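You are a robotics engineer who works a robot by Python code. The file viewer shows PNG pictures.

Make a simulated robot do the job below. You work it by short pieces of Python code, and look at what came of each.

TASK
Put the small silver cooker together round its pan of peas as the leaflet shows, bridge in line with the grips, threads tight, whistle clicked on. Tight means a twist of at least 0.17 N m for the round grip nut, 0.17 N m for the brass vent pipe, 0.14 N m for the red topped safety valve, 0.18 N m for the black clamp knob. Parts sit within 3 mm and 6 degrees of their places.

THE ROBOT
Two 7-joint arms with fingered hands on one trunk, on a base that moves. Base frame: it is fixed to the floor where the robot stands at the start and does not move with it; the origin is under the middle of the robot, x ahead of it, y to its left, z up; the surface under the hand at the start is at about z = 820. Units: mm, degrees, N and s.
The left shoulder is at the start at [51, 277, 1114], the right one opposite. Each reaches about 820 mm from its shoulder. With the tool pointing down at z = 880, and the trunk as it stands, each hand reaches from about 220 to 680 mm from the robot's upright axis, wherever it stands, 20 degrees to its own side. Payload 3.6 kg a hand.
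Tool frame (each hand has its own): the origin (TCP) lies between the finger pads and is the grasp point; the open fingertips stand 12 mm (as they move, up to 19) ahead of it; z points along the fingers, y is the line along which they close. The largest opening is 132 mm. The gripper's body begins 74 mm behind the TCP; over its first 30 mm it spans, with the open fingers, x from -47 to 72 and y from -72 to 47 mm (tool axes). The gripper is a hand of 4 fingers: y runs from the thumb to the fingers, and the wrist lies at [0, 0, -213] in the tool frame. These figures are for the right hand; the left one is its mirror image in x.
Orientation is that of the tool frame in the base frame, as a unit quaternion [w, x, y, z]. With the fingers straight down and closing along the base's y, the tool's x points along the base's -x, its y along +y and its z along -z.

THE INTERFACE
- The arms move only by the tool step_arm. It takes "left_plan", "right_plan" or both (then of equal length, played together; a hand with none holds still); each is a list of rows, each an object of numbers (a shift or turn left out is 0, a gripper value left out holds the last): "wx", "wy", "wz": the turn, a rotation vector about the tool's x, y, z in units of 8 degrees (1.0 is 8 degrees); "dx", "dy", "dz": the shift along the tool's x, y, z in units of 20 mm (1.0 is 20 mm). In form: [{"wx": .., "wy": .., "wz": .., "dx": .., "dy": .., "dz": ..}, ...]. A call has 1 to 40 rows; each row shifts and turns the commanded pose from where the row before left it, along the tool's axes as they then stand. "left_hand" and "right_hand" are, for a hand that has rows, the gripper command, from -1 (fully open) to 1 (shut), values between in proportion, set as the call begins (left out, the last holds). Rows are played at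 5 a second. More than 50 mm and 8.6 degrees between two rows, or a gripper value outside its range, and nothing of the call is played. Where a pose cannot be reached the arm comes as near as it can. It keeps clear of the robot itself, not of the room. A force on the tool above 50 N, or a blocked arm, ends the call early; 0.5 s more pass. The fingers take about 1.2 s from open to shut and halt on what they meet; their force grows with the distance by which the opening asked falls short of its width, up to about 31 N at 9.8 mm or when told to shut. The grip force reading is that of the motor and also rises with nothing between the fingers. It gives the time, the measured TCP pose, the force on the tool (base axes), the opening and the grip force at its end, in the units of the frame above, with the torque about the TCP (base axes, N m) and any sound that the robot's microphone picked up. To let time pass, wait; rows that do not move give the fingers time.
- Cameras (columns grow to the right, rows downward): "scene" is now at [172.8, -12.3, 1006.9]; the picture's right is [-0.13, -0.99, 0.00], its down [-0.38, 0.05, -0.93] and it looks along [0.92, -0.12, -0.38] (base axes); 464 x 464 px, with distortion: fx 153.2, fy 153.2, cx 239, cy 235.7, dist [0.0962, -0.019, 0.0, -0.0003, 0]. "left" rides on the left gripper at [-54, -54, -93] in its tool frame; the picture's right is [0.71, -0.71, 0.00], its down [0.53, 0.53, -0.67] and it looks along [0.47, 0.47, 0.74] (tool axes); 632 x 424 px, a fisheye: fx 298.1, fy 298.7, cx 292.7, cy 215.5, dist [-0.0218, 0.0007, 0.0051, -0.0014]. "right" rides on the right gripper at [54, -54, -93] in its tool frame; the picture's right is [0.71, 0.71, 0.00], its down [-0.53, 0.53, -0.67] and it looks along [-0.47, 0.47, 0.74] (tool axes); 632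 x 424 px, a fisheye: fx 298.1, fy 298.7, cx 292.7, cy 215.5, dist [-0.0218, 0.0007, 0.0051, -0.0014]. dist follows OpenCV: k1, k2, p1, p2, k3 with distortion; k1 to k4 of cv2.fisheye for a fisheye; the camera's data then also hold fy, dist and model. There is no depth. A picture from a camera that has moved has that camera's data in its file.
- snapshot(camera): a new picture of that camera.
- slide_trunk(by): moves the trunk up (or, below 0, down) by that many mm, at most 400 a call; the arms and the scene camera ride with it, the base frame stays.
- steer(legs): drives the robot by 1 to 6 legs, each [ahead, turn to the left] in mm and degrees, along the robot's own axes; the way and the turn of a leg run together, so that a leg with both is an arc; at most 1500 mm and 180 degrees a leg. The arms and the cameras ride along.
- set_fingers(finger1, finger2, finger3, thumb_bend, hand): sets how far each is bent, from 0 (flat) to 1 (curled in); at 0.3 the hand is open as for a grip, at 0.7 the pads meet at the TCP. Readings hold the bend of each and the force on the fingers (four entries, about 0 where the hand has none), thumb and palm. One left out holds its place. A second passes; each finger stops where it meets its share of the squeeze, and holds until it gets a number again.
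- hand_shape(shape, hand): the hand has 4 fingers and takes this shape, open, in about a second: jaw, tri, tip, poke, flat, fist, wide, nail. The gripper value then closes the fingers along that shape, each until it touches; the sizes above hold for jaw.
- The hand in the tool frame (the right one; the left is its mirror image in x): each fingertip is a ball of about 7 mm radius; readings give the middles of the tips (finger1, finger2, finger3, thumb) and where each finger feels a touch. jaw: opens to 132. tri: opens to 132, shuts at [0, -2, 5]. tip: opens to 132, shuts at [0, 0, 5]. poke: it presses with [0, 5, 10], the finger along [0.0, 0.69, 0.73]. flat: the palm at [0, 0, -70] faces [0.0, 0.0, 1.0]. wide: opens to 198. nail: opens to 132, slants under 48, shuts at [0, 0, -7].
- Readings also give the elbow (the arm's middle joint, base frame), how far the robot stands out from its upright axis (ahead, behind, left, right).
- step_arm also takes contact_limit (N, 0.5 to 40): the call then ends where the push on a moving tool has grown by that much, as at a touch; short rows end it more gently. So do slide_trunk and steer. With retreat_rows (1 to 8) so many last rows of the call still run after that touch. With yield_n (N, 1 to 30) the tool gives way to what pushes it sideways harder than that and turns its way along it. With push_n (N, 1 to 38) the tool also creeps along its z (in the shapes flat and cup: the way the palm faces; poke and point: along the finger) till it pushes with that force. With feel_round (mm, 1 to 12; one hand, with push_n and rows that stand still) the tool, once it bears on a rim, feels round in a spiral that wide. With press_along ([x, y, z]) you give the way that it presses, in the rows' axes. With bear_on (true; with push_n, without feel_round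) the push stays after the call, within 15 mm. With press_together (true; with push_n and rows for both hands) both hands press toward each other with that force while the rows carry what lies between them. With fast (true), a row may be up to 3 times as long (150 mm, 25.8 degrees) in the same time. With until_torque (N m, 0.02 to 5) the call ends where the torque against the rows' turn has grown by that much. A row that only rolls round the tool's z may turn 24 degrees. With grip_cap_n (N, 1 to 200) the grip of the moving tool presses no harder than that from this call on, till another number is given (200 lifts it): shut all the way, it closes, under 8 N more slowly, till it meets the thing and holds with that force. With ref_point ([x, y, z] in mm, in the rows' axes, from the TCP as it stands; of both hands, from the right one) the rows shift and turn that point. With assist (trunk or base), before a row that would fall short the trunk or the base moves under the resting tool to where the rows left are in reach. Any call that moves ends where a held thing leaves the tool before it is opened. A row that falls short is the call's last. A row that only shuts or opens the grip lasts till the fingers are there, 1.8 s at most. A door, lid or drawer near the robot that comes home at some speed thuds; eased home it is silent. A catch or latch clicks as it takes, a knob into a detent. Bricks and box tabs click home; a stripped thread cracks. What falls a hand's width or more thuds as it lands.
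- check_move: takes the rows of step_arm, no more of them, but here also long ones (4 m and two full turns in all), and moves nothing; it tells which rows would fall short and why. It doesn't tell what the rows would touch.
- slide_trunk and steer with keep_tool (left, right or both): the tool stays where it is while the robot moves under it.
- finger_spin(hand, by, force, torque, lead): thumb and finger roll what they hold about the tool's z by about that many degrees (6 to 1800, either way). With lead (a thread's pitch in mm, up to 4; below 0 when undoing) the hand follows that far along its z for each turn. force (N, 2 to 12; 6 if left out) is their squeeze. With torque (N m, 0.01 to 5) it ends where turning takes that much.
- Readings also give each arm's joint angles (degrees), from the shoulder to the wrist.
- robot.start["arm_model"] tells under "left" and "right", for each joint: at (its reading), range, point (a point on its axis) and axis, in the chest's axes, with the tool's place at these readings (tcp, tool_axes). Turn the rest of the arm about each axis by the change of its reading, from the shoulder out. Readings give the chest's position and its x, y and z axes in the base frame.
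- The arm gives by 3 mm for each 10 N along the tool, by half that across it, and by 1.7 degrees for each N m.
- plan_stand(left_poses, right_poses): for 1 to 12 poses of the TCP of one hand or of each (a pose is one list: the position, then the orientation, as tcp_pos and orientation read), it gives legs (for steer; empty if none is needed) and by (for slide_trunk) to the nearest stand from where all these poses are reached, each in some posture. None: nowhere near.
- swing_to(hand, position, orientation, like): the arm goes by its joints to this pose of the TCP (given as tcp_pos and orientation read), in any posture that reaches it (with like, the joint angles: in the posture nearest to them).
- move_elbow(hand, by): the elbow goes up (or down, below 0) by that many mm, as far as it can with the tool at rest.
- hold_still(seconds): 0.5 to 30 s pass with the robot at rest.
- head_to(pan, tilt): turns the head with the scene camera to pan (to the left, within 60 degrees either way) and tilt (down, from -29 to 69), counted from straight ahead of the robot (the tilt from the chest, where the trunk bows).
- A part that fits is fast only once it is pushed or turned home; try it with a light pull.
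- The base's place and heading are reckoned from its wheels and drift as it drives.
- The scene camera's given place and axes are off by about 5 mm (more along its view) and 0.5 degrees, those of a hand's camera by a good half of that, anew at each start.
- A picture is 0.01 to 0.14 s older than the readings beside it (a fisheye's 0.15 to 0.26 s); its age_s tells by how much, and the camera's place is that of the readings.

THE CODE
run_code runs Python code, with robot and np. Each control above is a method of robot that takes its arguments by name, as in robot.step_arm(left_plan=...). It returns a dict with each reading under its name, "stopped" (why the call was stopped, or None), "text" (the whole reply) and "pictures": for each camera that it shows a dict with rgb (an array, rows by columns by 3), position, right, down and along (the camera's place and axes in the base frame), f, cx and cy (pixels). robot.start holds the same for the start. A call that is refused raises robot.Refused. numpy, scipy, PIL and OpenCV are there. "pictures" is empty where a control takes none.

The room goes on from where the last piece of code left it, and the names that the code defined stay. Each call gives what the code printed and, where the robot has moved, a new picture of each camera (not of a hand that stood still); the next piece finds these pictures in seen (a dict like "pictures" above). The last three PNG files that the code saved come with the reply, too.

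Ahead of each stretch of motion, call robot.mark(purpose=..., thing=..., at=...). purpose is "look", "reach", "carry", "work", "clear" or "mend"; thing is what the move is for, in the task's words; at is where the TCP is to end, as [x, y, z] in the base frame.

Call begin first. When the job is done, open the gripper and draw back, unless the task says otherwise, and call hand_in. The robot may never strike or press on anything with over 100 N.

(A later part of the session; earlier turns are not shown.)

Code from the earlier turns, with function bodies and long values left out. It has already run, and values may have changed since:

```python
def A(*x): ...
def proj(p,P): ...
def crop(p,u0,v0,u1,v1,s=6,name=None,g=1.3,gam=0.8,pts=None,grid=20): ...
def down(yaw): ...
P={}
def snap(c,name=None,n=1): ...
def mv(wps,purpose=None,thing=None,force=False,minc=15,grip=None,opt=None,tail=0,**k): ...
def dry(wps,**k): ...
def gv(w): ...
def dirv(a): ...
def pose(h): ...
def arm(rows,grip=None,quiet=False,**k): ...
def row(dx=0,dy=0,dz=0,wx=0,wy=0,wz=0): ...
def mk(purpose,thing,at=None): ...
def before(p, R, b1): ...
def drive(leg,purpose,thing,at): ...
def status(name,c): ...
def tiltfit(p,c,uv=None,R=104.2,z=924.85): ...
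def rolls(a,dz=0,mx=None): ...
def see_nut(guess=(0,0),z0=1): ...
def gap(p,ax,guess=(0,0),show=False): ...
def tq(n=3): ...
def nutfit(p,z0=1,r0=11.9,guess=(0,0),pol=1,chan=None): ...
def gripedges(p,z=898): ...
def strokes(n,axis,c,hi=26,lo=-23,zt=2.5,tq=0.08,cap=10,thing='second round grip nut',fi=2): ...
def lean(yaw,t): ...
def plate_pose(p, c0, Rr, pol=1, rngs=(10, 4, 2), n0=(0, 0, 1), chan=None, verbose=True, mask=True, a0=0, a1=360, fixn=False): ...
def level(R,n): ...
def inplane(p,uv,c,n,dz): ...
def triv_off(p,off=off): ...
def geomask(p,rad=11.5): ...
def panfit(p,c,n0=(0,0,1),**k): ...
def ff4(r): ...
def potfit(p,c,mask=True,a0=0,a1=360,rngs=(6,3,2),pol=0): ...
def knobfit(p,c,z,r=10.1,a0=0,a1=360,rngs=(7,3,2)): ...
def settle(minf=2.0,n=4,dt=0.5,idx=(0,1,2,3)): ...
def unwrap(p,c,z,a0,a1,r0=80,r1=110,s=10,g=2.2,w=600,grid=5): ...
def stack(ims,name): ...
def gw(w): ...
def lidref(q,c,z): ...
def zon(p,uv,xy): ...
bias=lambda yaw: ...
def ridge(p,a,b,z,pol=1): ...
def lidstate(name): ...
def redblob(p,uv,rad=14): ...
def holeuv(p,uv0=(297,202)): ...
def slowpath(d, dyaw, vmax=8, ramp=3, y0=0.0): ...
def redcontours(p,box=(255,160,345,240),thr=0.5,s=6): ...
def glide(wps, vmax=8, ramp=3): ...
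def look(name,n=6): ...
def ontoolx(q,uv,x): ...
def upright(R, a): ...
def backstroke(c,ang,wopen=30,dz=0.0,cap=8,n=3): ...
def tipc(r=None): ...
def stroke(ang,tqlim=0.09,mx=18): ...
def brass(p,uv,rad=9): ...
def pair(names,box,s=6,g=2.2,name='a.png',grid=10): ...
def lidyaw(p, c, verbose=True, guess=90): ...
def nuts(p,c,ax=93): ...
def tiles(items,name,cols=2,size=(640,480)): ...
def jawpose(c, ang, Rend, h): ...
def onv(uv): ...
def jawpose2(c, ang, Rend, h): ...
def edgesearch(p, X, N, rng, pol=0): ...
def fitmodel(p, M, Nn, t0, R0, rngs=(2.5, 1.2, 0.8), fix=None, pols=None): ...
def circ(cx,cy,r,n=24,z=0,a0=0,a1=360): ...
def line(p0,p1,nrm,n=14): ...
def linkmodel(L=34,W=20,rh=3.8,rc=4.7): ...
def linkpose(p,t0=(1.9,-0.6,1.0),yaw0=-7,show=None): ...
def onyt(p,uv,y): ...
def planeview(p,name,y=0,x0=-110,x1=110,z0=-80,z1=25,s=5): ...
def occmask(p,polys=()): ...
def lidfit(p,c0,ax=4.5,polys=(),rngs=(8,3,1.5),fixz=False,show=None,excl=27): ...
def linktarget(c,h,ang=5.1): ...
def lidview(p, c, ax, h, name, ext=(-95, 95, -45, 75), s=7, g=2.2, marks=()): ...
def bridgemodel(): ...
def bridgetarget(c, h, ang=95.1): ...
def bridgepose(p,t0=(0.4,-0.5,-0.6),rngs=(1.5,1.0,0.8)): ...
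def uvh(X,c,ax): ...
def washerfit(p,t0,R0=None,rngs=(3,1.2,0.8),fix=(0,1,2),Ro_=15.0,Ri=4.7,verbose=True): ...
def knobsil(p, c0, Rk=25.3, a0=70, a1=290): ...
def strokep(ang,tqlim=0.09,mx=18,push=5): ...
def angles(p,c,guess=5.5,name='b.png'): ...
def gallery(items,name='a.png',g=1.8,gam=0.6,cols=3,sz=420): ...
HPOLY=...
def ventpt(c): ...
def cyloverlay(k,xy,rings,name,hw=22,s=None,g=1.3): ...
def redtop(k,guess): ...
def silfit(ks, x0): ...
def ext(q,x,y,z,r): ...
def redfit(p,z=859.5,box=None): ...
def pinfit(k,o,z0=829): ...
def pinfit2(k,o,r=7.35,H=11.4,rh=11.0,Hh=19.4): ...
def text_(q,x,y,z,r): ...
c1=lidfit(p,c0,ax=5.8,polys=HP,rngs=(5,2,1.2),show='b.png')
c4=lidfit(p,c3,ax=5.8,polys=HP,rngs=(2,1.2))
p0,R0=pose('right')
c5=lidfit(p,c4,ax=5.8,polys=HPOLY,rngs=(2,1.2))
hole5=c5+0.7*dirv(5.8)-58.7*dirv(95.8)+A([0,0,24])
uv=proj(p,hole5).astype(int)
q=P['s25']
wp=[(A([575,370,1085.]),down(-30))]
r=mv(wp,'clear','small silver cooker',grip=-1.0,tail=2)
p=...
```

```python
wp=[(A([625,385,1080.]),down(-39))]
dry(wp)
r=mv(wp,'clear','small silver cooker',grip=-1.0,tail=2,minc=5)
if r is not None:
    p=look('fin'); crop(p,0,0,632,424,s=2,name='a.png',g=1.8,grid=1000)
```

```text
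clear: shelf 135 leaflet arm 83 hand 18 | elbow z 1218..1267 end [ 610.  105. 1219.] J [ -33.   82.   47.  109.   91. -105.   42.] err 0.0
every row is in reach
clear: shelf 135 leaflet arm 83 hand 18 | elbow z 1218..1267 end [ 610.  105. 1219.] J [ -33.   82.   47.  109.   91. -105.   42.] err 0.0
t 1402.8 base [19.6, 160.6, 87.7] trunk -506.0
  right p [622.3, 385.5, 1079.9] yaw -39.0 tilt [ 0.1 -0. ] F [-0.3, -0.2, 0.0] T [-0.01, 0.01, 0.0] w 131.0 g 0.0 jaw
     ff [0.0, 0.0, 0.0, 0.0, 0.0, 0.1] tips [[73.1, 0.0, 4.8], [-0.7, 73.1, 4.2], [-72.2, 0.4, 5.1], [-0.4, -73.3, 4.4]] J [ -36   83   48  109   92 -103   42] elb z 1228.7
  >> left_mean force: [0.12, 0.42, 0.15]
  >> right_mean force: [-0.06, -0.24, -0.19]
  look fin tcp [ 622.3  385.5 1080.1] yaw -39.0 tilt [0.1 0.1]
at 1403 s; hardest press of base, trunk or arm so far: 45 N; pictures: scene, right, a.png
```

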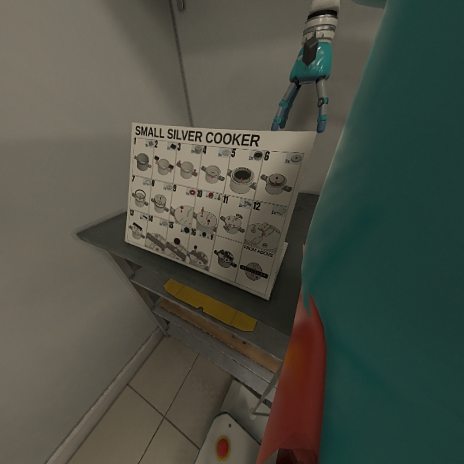

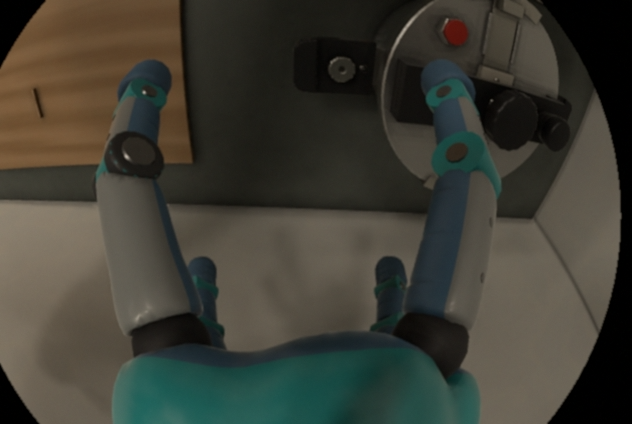

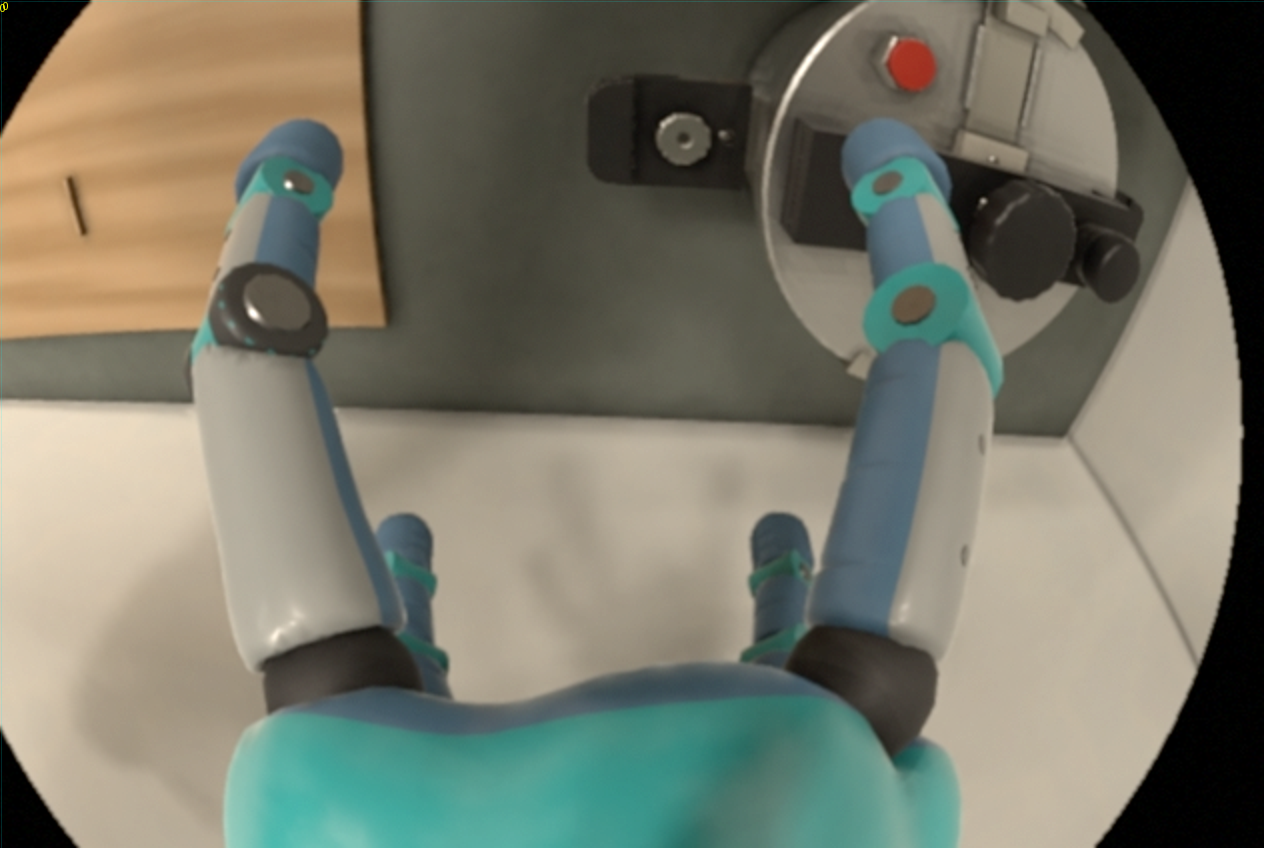

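Request:
hand_in()

```text
Handed in.
```

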